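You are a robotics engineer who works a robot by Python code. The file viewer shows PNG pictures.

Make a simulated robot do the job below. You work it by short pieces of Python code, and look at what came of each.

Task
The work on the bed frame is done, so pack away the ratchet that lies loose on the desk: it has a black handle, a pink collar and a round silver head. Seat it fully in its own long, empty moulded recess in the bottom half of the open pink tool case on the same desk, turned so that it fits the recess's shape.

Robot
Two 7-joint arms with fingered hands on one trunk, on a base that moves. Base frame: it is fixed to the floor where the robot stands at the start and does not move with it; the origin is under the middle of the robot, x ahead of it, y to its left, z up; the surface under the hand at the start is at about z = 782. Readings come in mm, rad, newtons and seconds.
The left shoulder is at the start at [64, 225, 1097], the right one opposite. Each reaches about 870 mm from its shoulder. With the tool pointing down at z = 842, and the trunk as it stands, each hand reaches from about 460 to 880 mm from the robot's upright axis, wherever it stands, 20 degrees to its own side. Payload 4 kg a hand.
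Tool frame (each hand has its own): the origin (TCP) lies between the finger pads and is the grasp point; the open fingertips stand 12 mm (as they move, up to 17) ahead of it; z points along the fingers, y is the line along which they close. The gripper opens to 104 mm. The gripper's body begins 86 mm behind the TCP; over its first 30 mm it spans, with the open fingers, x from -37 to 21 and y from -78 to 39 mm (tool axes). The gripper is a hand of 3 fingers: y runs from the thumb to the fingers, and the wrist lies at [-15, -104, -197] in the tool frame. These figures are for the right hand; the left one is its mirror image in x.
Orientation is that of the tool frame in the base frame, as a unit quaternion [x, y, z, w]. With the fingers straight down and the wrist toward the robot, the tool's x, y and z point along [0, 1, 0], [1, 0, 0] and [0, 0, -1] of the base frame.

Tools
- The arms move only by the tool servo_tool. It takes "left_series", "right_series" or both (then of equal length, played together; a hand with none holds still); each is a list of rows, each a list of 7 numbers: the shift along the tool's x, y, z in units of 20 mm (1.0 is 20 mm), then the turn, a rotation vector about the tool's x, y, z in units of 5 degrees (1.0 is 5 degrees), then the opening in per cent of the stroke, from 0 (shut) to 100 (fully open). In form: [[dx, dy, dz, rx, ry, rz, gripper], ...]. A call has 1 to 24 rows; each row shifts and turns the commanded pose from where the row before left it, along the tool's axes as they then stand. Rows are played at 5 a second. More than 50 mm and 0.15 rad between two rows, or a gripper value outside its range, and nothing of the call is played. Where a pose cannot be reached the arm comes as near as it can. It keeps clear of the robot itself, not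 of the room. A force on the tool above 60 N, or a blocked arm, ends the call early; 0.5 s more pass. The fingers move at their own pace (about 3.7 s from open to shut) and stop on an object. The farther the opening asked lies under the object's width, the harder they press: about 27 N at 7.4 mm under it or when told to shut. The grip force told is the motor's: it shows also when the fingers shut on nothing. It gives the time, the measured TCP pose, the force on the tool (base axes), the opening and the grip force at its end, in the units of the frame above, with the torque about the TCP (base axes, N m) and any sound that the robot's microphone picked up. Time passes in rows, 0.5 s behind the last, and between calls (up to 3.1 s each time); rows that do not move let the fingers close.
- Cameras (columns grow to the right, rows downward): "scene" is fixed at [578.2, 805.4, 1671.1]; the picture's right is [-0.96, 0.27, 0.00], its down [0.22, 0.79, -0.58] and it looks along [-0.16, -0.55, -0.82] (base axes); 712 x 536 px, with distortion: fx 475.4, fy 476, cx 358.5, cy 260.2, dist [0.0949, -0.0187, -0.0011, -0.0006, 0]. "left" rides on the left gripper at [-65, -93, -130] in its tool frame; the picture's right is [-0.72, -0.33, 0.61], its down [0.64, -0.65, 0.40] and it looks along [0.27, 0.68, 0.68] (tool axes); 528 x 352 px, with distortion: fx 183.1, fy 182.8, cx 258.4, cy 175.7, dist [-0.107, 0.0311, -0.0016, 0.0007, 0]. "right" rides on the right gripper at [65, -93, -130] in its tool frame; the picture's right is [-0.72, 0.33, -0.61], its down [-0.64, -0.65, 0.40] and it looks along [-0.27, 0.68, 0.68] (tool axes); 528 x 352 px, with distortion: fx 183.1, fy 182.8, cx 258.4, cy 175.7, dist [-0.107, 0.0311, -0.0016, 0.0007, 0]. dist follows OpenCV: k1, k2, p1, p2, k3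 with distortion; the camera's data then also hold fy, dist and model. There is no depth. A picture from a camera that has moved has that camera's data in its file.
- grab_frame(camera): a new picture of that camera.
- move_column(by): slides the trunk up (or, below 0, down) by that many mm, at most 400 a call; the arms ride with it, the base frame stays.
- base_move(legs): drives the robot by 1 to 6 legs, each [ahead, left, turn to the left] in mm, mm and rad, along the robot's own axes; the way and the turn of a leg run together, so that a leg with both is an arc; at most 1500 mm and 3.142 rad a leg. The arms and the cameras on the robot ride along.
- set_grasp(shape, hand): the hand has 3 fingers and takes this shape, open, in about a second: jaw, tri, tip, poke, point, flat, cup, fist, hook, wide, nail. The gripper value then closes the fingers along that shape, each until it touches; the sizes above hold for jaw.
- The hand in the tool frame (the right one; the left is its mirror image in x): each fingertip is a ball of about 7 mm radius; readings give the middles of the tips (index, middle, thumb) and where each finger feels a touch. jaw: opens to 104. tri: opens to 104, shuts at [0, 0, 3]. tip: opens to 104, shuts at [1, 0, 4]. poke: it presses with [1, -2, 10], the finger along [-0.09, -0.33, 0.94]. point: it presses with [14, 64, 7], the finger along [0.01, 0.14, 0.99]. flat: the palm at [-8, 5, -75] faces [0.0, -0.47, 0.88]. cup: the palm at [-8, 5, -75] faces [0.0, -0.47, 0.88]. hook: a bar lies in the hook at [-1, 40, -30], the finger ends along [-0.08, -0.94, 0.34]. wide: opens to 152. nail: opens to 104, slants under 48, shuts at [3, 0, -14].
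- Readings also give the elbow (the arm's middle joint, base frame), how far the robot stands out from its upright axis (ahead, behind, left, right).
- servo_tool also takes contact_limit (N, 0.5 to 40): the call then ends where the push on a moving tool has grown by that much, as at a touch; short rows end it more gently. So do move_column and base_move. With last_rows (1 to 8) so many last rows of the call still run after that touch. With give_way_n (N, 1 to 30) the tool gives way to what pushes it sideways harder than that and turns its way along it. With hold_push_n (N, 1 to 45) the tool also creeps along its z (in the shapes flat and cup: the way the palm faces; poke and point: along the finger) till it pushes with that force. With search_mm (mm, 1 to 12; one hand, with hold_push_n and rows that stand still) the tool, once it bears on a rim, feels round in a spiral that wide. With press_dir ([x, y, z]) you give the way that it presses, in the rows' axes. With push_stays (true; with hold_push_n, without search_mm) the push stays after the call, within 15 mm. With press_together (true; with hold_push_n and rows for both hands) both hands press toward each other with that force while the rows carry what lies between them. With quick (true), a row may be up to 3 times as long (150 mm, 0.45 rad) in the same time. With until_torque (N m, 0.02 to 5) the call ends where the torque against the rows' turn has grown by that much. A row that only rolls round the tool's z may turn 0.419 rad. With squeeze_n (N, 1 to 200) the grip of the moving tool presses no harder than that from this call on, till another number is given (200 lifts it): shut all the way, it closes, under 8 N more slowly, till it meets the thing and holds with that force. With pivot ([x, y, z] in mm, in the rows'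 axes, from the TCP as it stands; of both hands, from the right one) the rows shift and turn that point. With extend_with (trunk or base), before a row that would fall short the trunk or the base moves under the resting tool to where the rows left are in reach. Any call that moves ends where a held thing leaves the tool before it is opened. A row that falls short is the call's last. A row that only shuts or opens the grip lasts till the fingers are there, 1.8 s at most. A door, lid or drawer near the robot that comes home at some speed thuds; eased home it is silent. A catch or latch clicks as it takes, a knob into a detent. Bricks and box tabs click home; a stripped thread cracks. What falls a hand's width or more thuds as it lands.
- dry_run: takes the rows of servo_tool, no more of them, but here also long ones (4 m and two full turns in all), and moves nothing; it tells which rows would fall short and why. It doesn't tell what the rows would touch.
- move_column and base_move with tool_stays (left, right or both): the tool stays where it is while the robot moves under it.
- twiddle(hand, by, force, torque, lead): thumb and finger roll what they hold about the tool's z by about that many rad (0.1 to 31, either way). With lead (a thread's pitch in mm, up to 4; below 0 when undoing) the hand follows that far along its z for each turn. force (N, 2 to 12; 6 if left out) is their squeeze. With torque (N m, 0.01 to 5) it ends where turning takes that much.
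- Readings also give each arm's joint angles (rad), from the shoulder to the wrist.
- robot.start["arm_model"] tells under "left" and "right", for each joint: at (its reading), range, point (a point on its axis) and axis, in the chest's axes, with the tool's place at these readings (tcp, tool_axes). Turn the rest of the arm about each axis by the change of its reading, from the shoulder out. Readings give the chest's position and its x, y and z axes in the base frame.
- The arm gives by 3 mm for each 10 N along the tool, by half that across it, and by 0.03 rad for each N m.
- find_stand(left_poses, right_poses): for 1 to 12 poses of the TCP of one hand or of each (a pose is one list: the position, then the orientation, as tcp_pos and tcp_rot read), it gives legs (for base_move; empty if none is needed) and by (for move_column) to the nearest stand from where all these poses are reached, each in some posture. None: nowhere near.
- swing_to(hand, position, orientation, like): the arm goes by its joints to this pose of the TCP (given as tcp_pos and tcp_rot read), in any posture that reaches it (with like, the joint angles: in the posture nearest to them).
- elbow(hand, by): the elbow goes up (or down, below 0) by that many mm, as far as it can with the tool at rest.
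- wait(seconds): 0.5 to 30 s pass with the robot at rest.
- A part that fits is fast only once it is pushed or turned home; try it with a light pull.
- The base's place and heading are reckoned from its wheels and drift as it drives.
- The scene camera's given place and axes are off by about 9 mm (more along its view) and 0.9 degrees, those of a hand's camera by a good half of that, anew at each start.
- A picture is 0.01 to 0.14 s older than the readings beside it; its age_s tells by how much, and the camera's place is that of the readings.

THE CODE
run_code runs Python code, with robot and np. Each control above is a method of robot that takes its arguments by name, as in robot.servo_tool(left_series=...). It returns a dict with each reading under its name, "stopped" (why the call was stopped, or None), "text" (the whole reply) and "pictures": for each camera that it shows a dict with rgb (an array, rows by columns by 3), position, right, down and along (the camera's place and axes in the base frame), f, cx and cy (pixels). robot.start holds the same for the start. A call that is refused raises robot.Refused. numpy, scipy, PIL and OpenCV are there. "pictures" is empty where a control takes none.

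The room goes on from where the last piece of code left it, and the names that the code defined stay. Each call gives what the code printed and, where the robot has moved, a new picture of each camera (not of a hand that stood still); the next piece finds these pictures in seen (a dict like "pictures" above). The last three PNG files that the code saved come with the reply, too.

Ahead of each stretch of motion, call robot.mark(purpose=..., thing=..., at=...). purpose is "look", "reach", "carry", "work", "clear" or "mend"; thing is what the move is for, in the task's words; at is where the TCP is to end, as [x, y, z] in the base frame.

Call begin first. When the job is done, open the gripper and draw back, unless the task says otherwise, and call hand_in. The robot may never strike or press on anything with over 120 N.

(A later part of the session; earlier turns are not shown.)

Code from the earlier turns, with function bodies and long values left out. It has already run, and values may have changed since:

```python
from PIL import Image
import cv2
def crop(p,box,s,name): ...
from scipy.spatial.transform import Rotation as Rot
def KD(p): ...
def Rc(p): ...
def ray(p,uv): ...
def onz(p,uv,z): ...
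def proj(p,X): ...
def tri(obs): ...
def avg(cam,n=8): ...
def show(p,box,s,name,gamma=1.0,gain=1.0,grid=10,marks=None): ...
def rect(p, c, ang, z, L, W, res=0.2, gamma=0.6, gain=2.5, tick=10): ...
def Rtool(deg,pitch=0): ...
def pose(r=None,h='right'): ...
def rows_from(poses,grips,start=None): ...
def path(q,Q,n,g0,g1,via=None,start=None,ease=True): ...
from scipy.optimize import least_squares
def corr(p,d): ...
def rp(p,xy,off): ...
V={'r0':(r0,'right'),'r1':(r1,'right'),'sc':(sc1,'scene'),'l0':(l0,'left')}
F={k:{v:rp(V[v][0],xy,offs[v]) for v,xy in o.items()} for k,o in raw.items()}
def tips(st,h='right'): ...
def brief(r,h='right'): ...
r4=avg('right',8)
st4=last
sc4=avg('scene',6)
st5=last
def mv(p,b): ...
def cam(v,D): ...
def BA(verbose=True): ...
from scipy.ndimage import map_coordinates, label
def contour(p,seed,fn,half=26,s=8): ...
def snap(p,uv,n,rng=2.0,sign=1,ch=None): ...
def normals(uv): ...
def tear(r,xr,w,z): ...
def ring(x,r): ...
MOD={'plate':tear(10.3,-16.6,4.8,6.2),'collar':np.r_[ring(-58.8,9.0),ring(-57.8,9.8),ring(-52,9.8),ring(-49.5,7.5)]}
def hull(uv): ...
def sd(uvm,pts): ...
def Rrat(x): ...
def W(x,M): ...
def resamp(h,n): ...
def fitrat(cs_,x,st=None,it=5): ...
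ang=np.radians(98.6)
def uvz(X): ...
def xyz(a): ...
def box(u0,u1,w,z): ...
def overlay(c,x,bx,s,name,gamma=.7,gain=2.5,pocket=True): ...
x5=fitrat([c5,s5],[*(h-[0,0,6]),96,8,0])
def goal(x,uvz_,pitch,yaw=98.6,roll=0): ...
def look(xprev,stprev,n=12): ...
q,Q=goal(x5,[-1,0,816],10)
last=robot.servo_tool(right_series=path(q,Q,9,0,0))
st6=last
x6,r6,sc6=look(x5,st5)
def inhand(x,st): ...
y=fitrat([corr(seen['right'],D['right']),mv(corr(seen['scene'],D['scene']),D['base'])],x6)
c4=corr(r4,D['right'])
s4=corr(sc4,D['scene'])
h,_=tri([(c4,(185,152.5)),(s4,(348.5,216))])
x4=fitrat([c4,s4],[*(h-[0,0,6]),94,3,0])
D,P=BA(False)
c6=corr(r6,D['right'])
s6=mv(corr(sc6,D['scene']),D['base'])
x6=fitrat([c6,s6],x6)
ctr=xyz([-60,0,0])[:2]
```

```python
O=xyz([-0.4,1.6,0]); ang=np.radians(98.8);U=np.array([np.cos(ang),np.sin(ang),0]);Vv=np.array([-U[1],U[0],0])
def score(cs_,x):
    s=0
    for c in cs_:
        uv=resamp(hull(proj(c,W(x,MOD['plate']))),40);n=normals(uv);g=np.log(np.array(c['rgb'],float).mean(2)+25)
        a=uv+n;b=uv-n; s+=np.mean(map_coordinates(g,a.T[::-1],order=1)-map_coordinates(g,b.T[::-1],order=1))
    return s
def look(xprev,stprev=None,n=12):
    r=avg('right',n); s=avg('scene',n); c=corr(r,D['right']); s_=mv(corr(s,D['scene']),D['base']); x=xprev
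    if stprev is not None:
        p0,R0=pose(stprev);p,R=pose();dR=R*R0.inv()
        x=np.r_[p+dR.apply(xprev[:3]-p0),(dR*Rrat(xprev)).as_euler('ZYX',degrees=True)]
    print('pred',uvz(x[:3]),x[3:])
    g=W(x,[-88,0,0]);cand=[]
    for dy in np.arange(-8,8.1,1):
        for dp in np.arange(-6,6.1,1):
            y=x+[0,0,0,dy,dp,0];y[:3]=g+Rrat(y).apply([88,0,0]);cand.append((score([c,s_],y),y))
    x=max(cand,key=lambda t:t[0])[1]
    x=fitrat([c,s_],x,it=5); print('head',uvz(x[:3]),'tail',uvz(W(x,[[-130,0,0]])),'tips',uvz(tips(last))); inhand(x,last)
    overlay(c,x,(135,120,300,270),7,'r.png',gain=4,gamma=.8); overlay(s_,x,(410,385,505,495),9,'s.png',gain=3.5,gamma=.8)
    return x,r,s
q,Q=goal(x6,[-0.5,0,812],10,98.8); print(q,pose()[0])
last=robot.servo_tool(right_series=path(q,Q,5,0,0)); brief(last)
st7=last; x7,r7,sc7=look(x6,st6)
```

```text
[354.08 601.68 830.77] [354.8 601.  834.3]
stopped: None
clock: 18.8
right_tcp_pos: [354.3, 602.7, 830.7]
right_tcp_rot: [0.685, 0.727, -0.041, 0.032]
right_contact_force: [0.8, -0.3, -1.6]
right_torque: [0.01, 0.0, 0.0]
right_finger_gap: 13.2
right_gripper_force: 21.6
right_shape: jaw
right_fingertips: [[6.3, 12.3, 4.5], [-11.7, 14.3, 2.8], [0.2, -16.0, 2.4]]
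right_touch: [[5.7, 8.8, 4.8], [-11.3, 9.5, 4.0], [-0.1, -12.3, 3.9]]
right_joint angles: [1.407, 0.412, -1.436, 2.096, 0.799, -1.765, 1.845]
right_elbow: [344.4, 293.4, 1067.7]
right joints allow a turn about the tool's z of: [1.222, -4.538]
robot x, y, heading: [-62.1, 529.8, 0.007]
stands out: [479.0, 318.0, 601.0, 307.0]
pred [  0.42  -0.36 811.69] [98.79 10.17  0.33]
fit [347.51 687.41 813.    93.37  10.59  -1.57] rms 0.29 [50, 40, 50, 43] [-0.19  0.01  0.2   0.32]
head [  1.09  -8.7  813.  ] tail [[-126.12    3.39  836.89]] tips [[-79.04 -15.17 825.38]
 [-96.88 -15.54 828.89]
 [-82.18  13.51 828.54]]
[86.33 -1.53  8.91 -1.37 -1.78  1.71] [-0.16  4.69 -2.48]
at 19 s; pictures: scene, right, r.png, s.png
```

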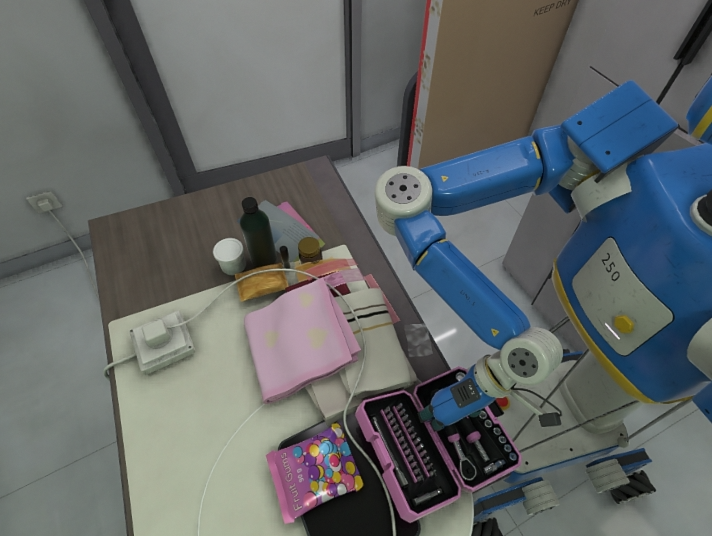

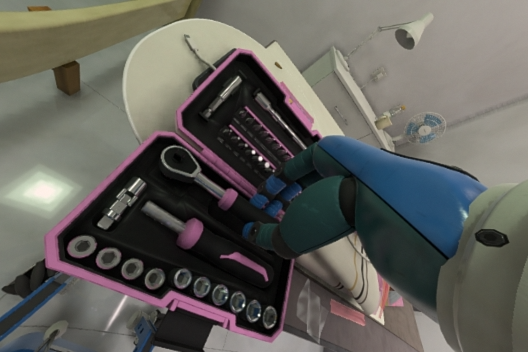

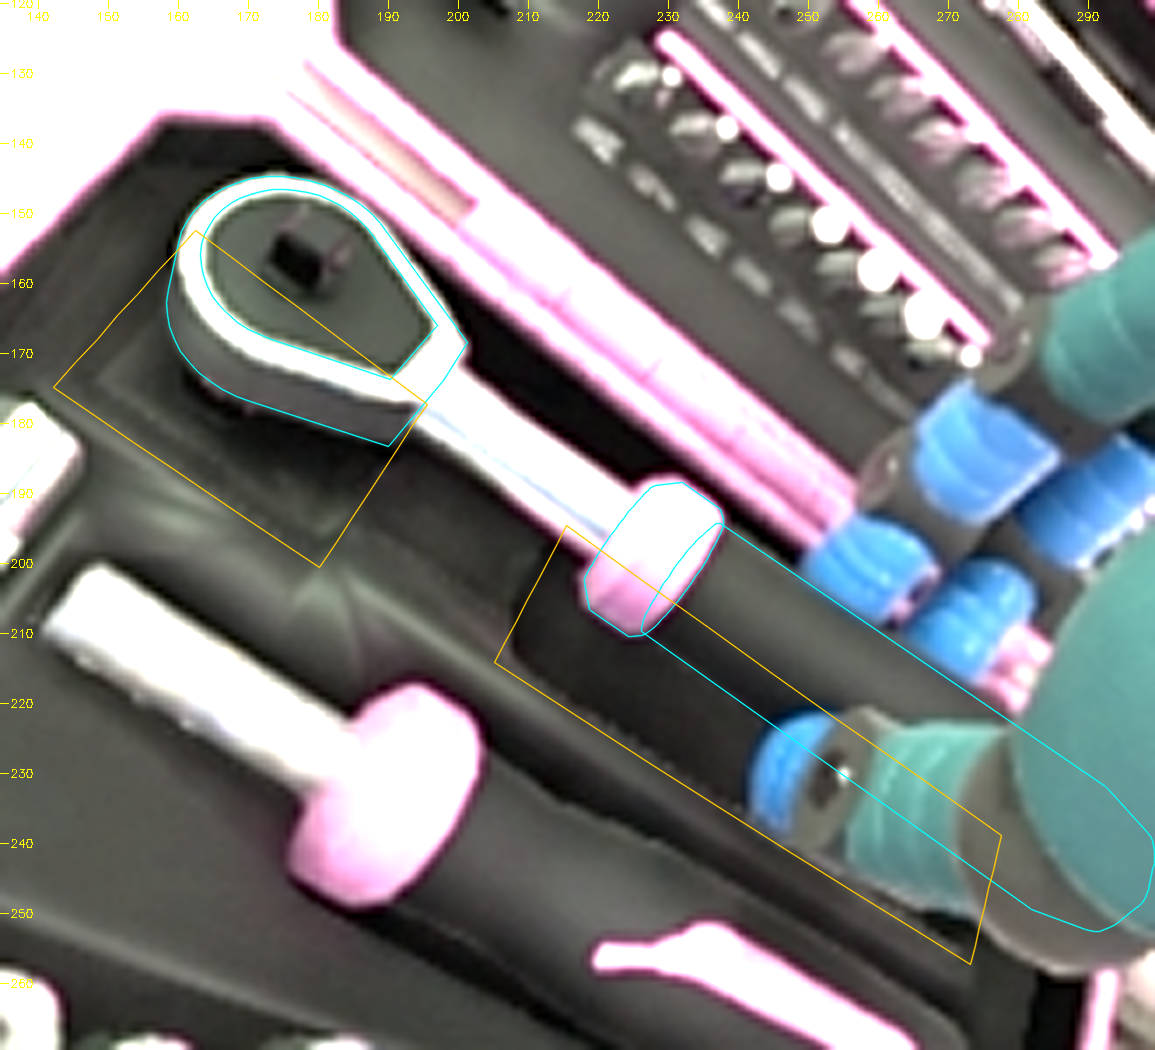

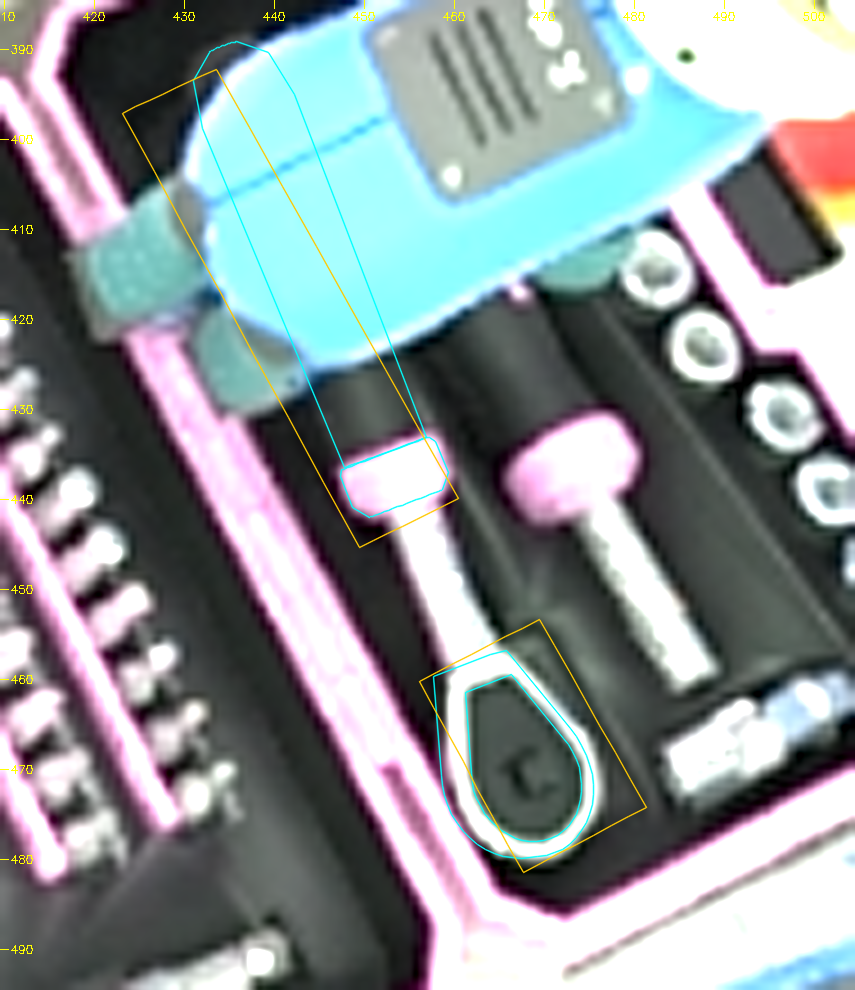

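```python
q,Q=goal(x7,[-0.5,-0.5,808.3],10.5,98.3); print(q,pose()[0])
last=robot.servo_tool(right_series=path(q,Q,6,0,0),contact_limit=3); brief(last)
st8=last; x8,r8,sc8=look(x7,st7)
```

```text
[353.74 600.74 825.82] [354.3 602.7 830.7]
stopped: None
clock: 20.5
right_tcp_pos: [355.1, 600.0, 825.2]
right_tcp_rot: [0.653, 0.756, -0.048, 0.022]
right_contact_force: [0.3, 0.0, 0.0]
right_torque: [-0.01, 0.03, 0.0]
right_finger_gap: 13.1
right_gripper_force: 22.0
right_shape: jaw
right_fingertips: [[6.3, 12.3, 4.5], [-11.7, 14.3, 2.8], [0.9, -16.3, 3.1]]
right_touch: [[5.4, 7.9, 5.2], [-11.1, 8.9, 3.6], [-0.8, -12.3, 4.3]]
right_joint angles: [1.398, 0.447, -1.442, 2.11, 0.794, -1.691, 1.765]
right_elbow: [345.4, 284.4, 1068.3]
right joints allow a turn about the tool's z of: [1.396, -4.363]
robot x, y, heading: [-62.1, 529.8, 0.007]
stands out: [478.0, 318.0, 601.0, 318.0]
pred [ -1.35  -1.38 808.13] [98.53 10.2   0.06]
fit [340.93 685.78 808.01  97.12  10.44   1.08] rms 0.22 [50, 39, 50, 44] [0.02 0.14 0.15 0.21]
head [  0.49  -1.96 808.01] tail [[-127.3     1.8   831.58]] tips [[-80.73 -14.96 819.58]
 [-98.5  -16.93 822.91]
 [-85.69  13.58 822.75]]
[88.18 -0.97  8.82  0.53 -3.37  1.34] [-1.57  4.88 -1.32]
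at 21 s; pictures: scene, right, r.png, s.png
```

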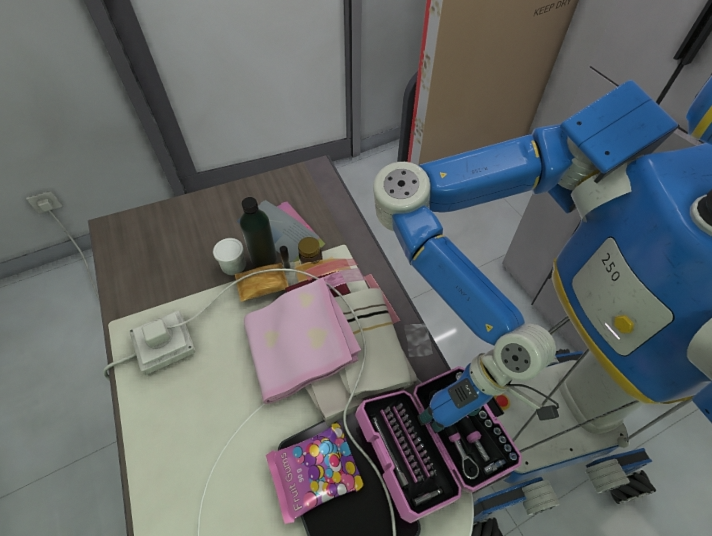

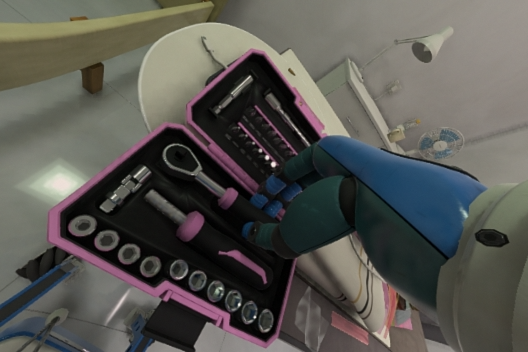

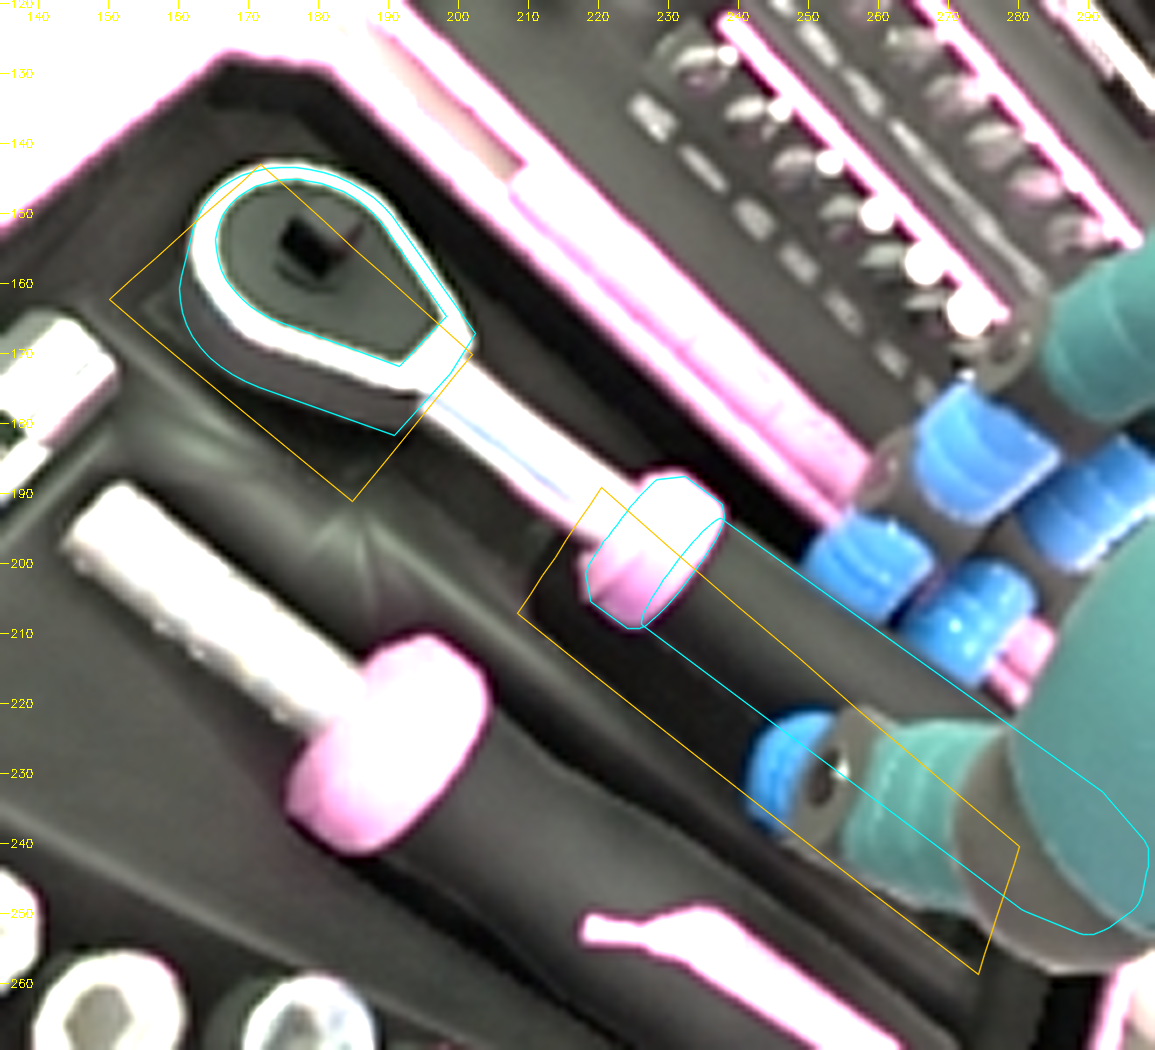

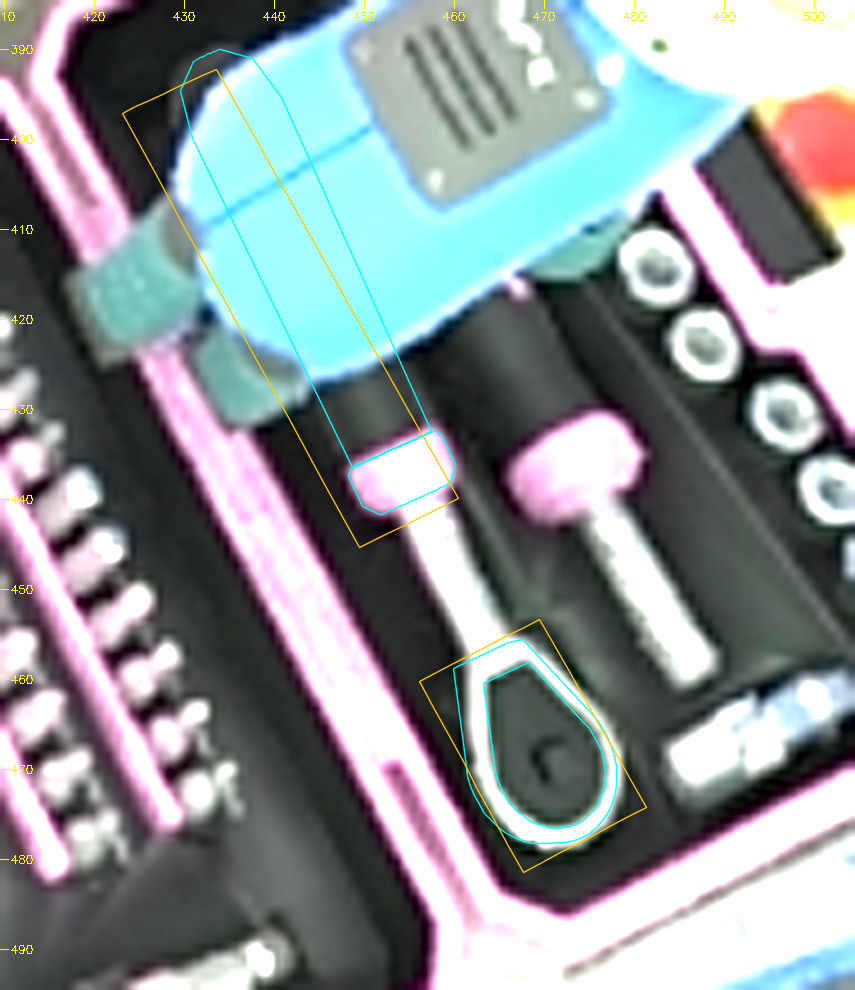

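```python
def patch(c,X,half,res=.25):
    a=np.arange(-half,half+1e-6,res);A,B=np.meshgrid(a,a)
    uv=proj(c,(X+A[...,None]*U+B[...,None]*Vv).reshape(-1,3)).reshape(A.shape+(2,)).astype(np.float32)
    return cv2.remap(np.array(c['rgb'],np.float32),uv[...,0],uv[...,1],cv2.INTER_CUBIC)
def shift(cref,c,X,h=6,m=4):
    r=cv2.matchTemplate(patch(c,X,h+m),patch(cref,X,h),cv2.TM_CCOEFF_NORMED);j,i=np.unravel_index(r.argmax(),r.shape)
    return np.array([i*.25-m,j*.25-m]),r.max()
CK=[k for k in P if k.startswith(('rim','sock','inl')) and k!='rim8']
def register(r):
    c=corr(r,D['right']);cref=cam('r6',D);Xs=[];uv=[];w=[]
    for k in CK:
        d,q=shift(cref,c,P[k],8 if k[0]=='s' else 4.5)
        if q>.75: Xs.append(P[k]);uv.append(proj(c,P[k]+d[0]*U+d[1]*Vv)[0]);w.append(2 if k in('rim0','rim1','inl1') else 1)
    o=least_squares(lambda d:np.r_[((proj(corr(c,d),Xs)-uv)*np.array(w)[:,None]).ravel()/.4,d/[2,2,2,.5,.5,.5]],np.zeros(6),loss='soft_l1')
    print('reg',len(Xs),o.x,round(np.sqrt(np.mean(o.fun**2))*.4,2)); return corr(c,o.x)
def scn(s): return mv(corr(s,D['scene']),D['base'])
def casemove(s): print('case shift',[shift(cam('sc',D),scn(s),P[k],7)[0].tolist() for k in ('rim1','rim2','rim4','rim8','sock10')])
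c8=register(r8); casemove(sc8)
x8=fitrat([c8,scn(sc8)],x8); print('head',uvz(x8[:3]),'tail',uvz(W(x8,[[-130,0,0]])))
x7b=fitrat([register(r7),scn(sc7)],x7); print(uvz(x7b[:3]))
show(r8,(140,125,240,215),11,'r.png',gamma=.8,gain=5)
Image.fromarray(np.vstack([rect(c,xyz([-20,0,0])[:2],ang,803,90,44,res=.125,gamma=1.0,gain=g) for c,g in ((cam('r5',D),7),(c8,8),(scn(sc8),4))])).save('rect.png')
```

```text
reg 20 [-0.42  0.52  0.23 -0.09  0.09  0.15] 0.33
case shift [[0.0, 0.0], [0.0, 0.25], [0.0, 0.0], [0.0, 0.0], [0.0, 0.0]]
fit [340.81 685.46 807.39  97.03  10.29   1.19] rms 0.2 [50, 39, 50, 44] [0.03 0.24 0.16 0.21]
head [  0.2   -1.78 807.39] tail [[-127.65    2.17  830.6 ]]
reg 19 [-0.74  1.58 -0.6  -0.03 -0.08 -0.07] 0.22
fit [346.58 686.83 810.48  93.52  10.8   -0.07] rms 0.18 [50, 41, 50, 43] [0.05 0.27 0.2  0.33]
[  0.66  -7.7  810.48]
at 21 s; pictures: r.png, rect.png
```

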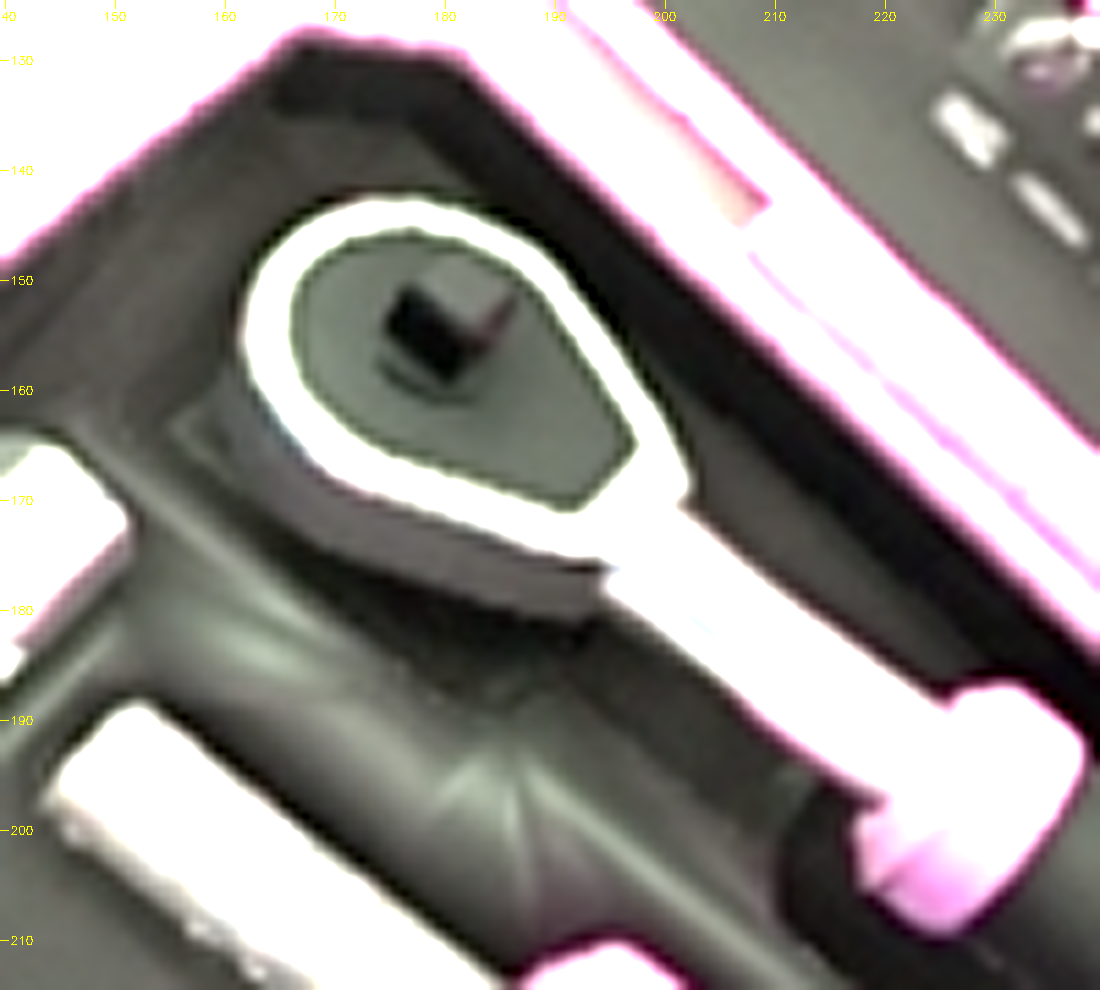

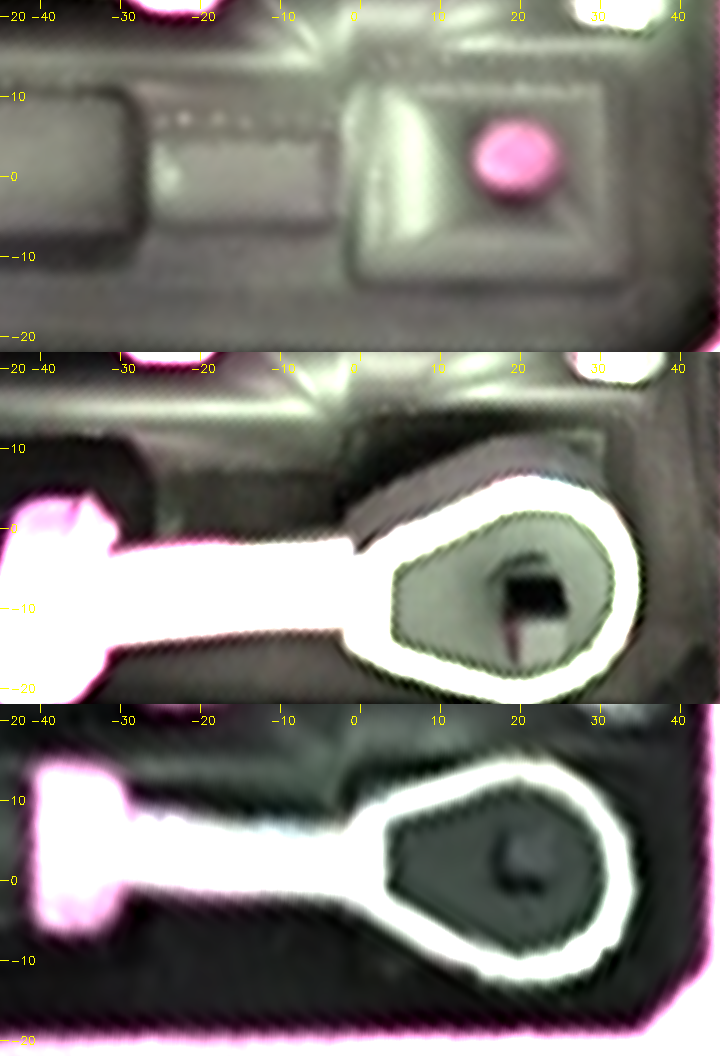

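```python
q,Q=goal(x8,[-0.2,1.4,804.8],11.5,99.4); print(q,pose()[0])
last=robot.servo_tool(right_series=path(q,Q,5,0,0),contact_limit=4); brief(last)
def look(xprev,stprev=None,n=12,rng=(8,6)):
    r=avg('right',n); s=avg('scene',n); c=register(r); s_=scn(s); x=xprev; casemove(s)
    if stprev is not None:
        p0,R0=pose(stprev);p,R=pose();dR=R*R0.inv()
        x=np.r_[p+dR.apply(xprev[:3]-p0),(dR*Rrat(xprev)).as_euler('ZYX',degrees=True)]
    print('pred',uvz(x[:3]),x[3:])
    g=W(x,[-88,0,0]);cand=[]
    for dy in np.arange(-rng[0],rng[0]+.1,1):
        for dp in np.arange(-rng[1],rng[1]+.1,1):
            y=x+[0,0,0,dy,dp,0];y[:3]=g+Rrat(y).apply([88,0,0]);cand.append((score([c,s_],y),y))
    x=max(cand,key=lambda t:t[0])[1]
    x=fitrat([c,s_],x,it=5); print('head',uvz(x[:3]),'tail',uvz(W(x,[[-130,0,0]])),'tips',uvz(tips(last))); inhand(x,last)
    overlay(c,x,(135,120,300,270),7,'r.png',gain=4,gamma=.8); overlay(s_,x,(410,385,505,495),9,'s.png',gain=3.5,gamma=.8)
    return x,r,s
st9=last; x9,r9,sc9=look(x8,st8)
```

```text
[355.43 600.19 824.51] [355.1 600.  825.2]
stopped: None
clock: 21.8
right_tcp_pos: [354.2, 598.9, 824.1]
right_tcp_rot: [0.637, 0.769, -0.046, 0.037]
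right_contact_force: [-0.1, -0.3, -1.1]
right_torque: [0.03, -0.01, -0.01]
right_finger_gap: 13.1
right_gripper_force: 22.3
right_shape: jaw
right_fingertips: [[6.3, 12.3, 4.5], [-11.7, 14.3, 2.8], [0.9, -16.3, 3.1]]
right_touch: [[6.3, 7.9, 4.9], [-10.7, 9.4, 3.8], [0.0, -11.7, 3.3]]
right_joint angles: [1.407, 0.447, -1.459, 2.122, 0.771, -1.684, 1.738]
right_elbow: [347.4, 280.8, 1071.8]
right joints allow a turn about the tool's z of: [1.396, -4.363]
robot x, y, heading: [-62.1, 529.8, 0.007]
stands out: [478.0, 318.0, 601.0, 318.0]
reg 20 [-0.08  0.01 -0.94 -0.1   0.13  0.08] 0.46
case shift [[0.0, 0.0], [0.0, 0.25], [0.0, 0.25], [0.0, 0.0], [0.0, 0.0]]
pred [ -1.23   2.58 804.56] [99.25 11.38 -0.02]
fit [338.27 684.29 807.84  98.85   9.11  -0.02] rms 0.24 [50, 42, 50, 45] [-0.01  0.2   0.15  0.26]
head [ -0.58   0.9  807.84] tail [[-128.94    0.79  828.43]] tips [[-81.27 -13.76 818.61]
 [-98.88 -16.42 822.33]
 [-87.39  14.6  821.3 ]]
[88.16  0.51  6.12  0.29 -2.55  2.37] [-1.99  2.44 -1.16]
at 22 s; pictures: scene, r.png, s.png
```

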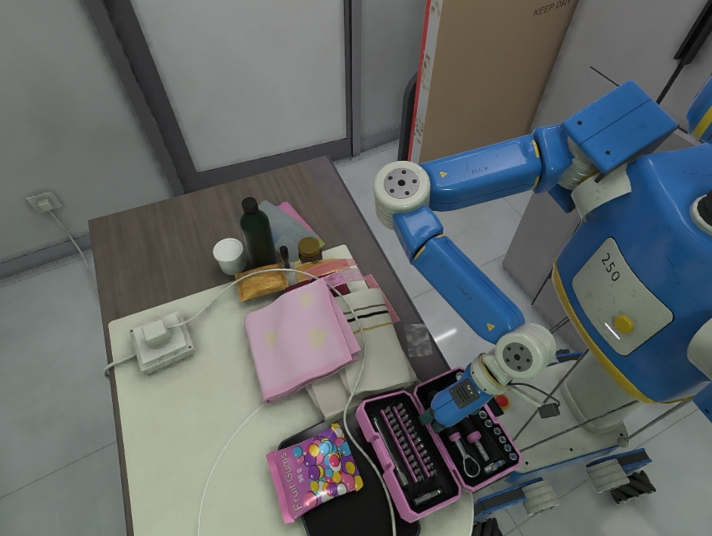

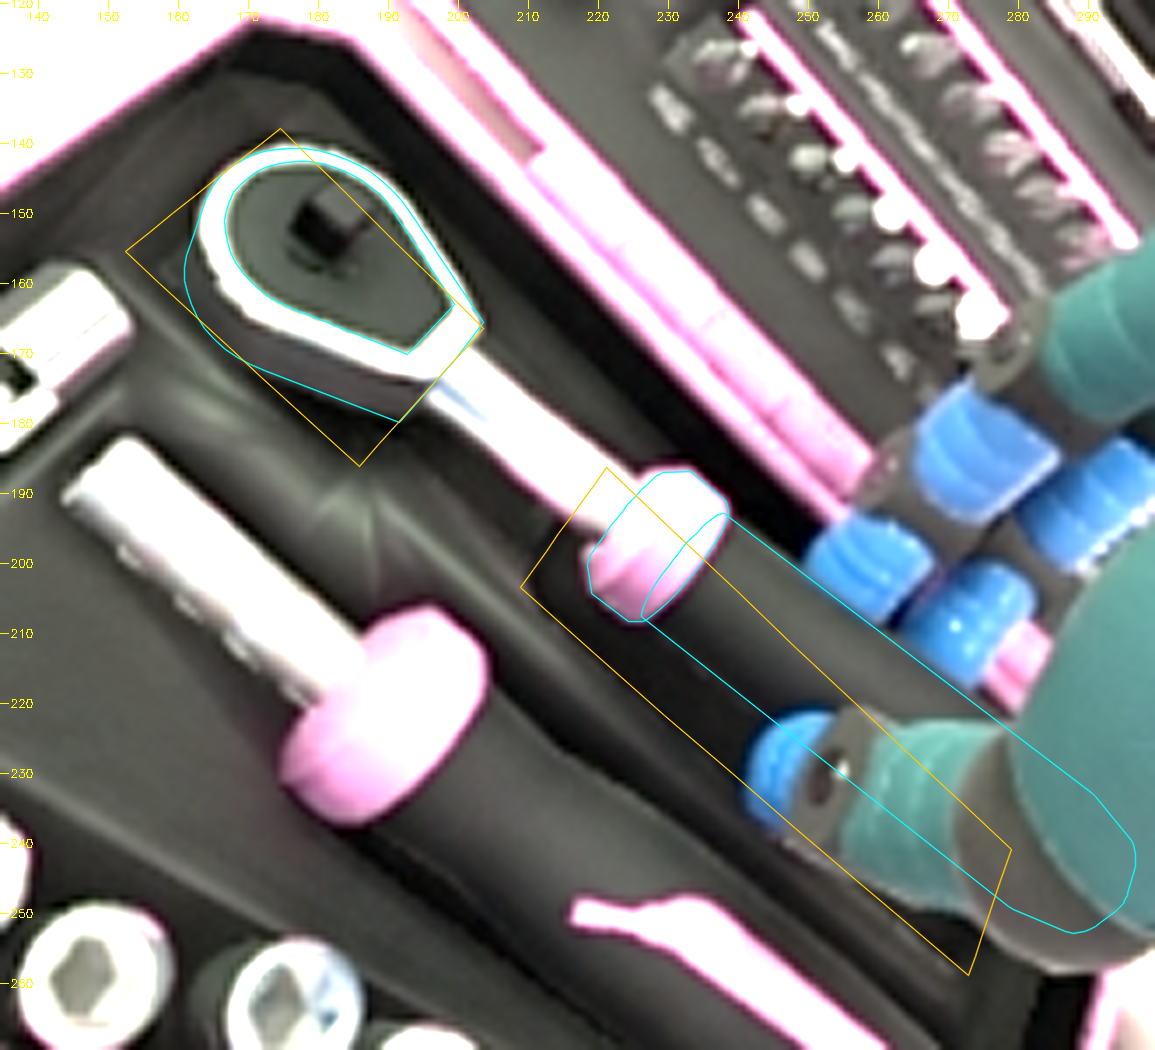

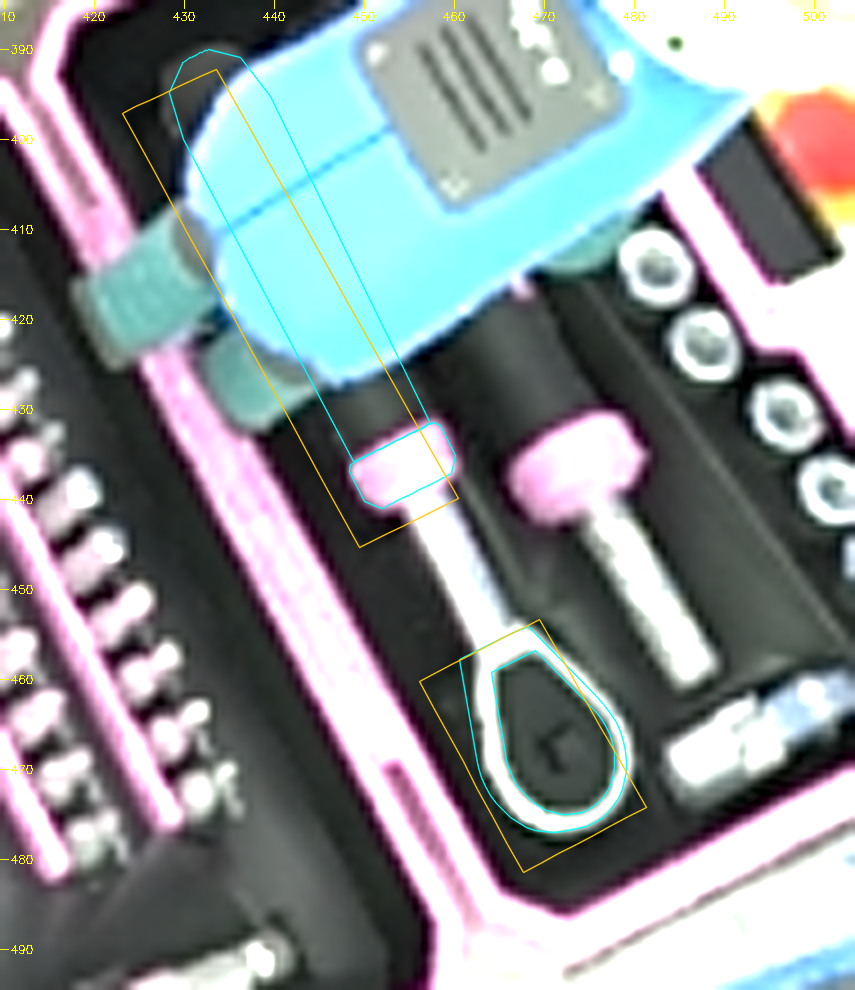

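```python
p,R=pose()
d=1.3*U-0.7*Vv
rows=rows_from([(p+d*.5+[0,0,.3],R),(p+d+[0,0,.7],R),(p+d+[0,0,1.2],R),(p+d+[0,0,2.2],R),(p+d+[0,0,3],R),(p+d+[0,0,3],R),(p+d+[0,0,3],R)],[0,0,0,23,23,23,23])
last=robot.servo_tool(right_series=rows); brief(last)
st10=last; x10,r10,sc10=look(np.r_[xyz([-0.5,0,805]),98.8,0,0],None,rng=(2,3))
```

```text
stopped: None
clock: 23.4
right_tcp_pos: [354.5, 601.6, 827.7]
right_tcp_rot: [0.637, 0.769, -0.046, 0.039]
right_contact_force: [-0.3, -0.4, 0.0]
right_mean force: [-0.07, -0.1, -0.07]
right_torque: [0.01, 0.01, 0.02]
right_finger_gap: 23.8
right_gripper_force: 0.0
right_shape: jaw
right_fingertips: [[5.8, 19.1, 4.5], [-11.4, 19.3, 4.1], [0.3, -22.0, 2.8]]
right_joint angles: [1.412, 0.443, -1.452, 2.119, 0.778, -1.688, 1.735]
right_elbow: [346.7, 285.5, 1070.3]
right joints allow a turn about the tool's z of: [1.396, -4.363]
robot x, y, heading: [-62.1, 529.8, 0.007]
stands out: [478.0, 318.0, 601.0, 316.0]
reg 20 [-0.29  1.73 -0.93 -0.11  0.23  0.14] 0.63
case shift [[0.25, 0.25], [0.0, 0.5], [0.0, 0.25], [0.0, 0.25], [0.0, 0.25]]
pred [ -0.5  -0.  805. ] [98.8  0.   0. ]
fit [337.94 683.38 810.17 100.22  -2.93   2.2 ] rms 0.22 [50, 34, 50, 45] [-0.05  0.14  0.1   0.13]
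head [ -1.42   1.37 810.17] tail [[-131.21   -1.85  803.52]] tips [[-78.94 -21.29 822.14]
 [-95.95 -22.1  824.57]
 [-85.52  19.56 825.35]]
[84.92 -0.79  7.54 -1.8  -1.36 22.44] [-0.37 -9.75  1.04]
at 23 s; pictures: scene, right, r.png, s.png
```

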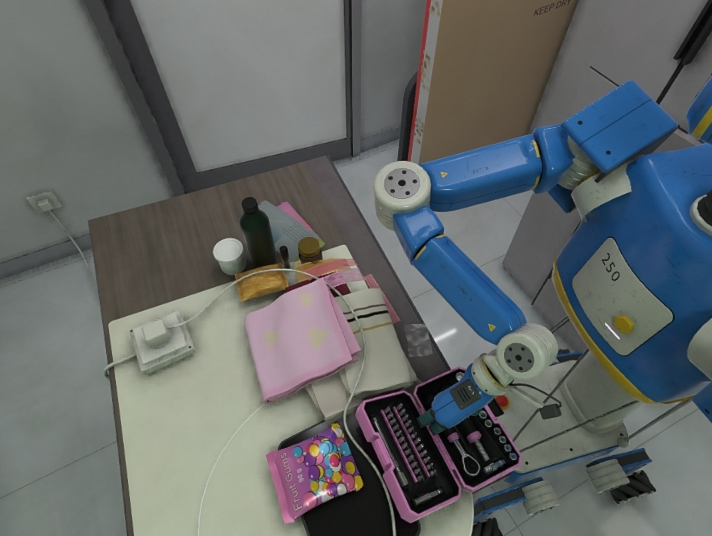

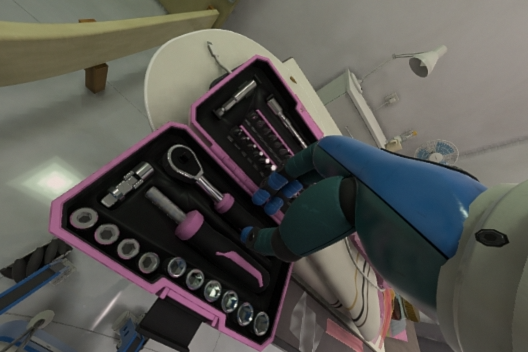

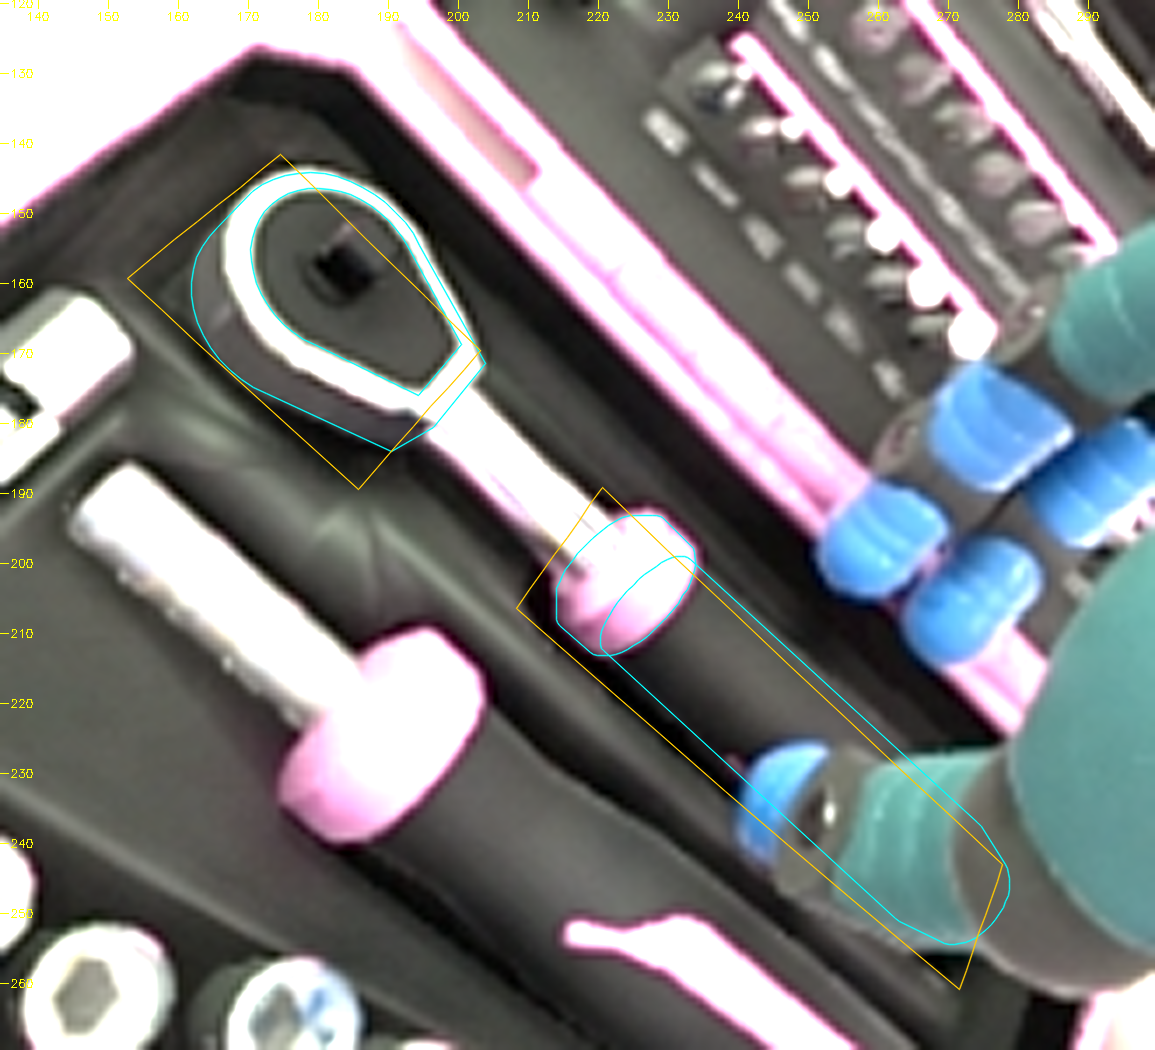

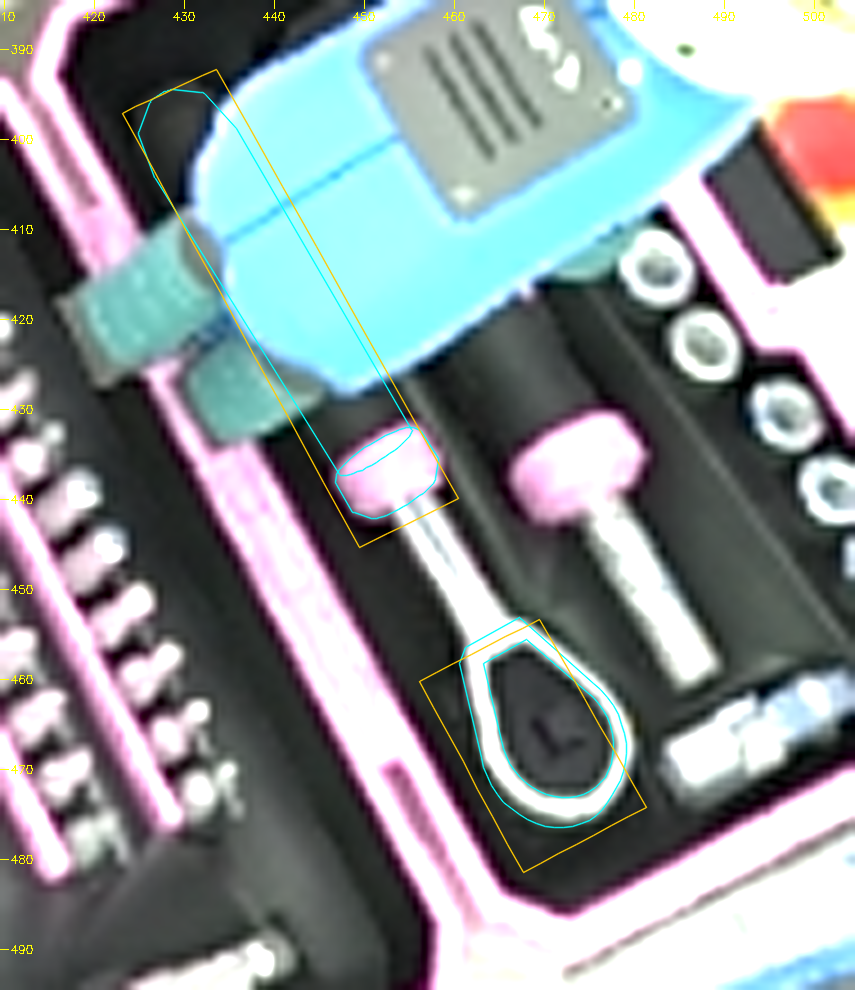

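```python
r10=avg('right',40); sc10=avg('scene',24); l10=avg('left',24)
c10=register(r10); s10=scn(sc10)
for k in CK: print(k,[np.round(shift(cam('r6',D),c,P[k],8 if k[0]=='s' else 4.5)[0],2).tolist() for c in (c10,corr(r10,D['right']))])
for c in (c10,corr(r10,D['right'])):
    y=fitrat([c,s10],x10); print(uvz(W(y,[[0,0,0],[-55,0,0],[-130,0,0]])))
show(r10,(145,130,250,225),11,'r.png',gamma=.8,gain=5)
Image.fromarray(np.vstack([rect(c,xyz([-60,0,0])[:2],ang,803,180,44,res=.125,gamma=1.0,gain=g) for c,g in ((cam('r5',D),7),(c10,7),(s10,4))])).save('rect.png')
overlay(corr(l10,D['left']),x10,(430,60,528,140),10,'l.png')
```

```text
reg 20 [-0.29  1.73 -0.93 -0.11  0.23  0.14] 0.63
sock1 [[-0.25, -0.25], [1.0, -2.25]]
sock2 [[-0.25, 0.0], [1.0, -2.0]]
sock3 [[0.0, 0.0], [1.0, -2.0]]
sock4 [[0.0, 0.0], [1.25, -1.75]]
sock5 [[0.0, 0.0], [1.0, -1.75]]
sock6 [[0.0, 0.0], [1.0, -1.75]]
sock7 [[0.0, 0.0], [1.0, -1.75]]
sock8 [[0.0, 0.0], [1.0, -1.75]]
sock9 [[0.0, 0.0], [1.0, -1.5]]
sock10 [[0.0, 0.0], [1.0, -1.5]]
rim0 [[0.0, -0.25], [1.5, -1.5]]
rim1 [[0.0, 0.0], [1.5, -1.25]]
rim2 [[0.0, 0.0], [1.0, -1.5]]
rim3 [[0.0, 0.0], [1.0, -1.5]]
rim4 [[0.0, 0.0], [1.0, -1.75]]
rim5 [[-0.25, 0.0], [0.75, -2.0]]
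rim6 [[0.0, -0.25], [1.0, -2.5]]
rim7 [[0.0, 0.0], [1.25, -2.0]]
inl1 [[0.0, 1.5], [1.5, -0.25]]
inl2 [[0.0, 1.5], [1.5, -0.5]]
fit [337.93 683.37 810.21 100.21  -2.96   2.05] rms 0.22 [50, 32, 50, 45] [-0.05  0.13  0.09  0.13]
[[  -1.43    1.38  810.21]
 [ -56.34    0.03  807.37]
 [-131.22   -1.81  803.5 ]]
fit [338.11 684.52 811.95 100.87  -3.25   2.32] rms 0.39 [50, 32, 50, 42] [-0.19 -0.42  0.09  0.34]
[[  -0.32    1.02  811.95]
 [ -55.19   -0.96  808.83]
 [-130.03   -3.66  804.58]]
at 23 s; pictures: r.png, rect.png, l.png
```

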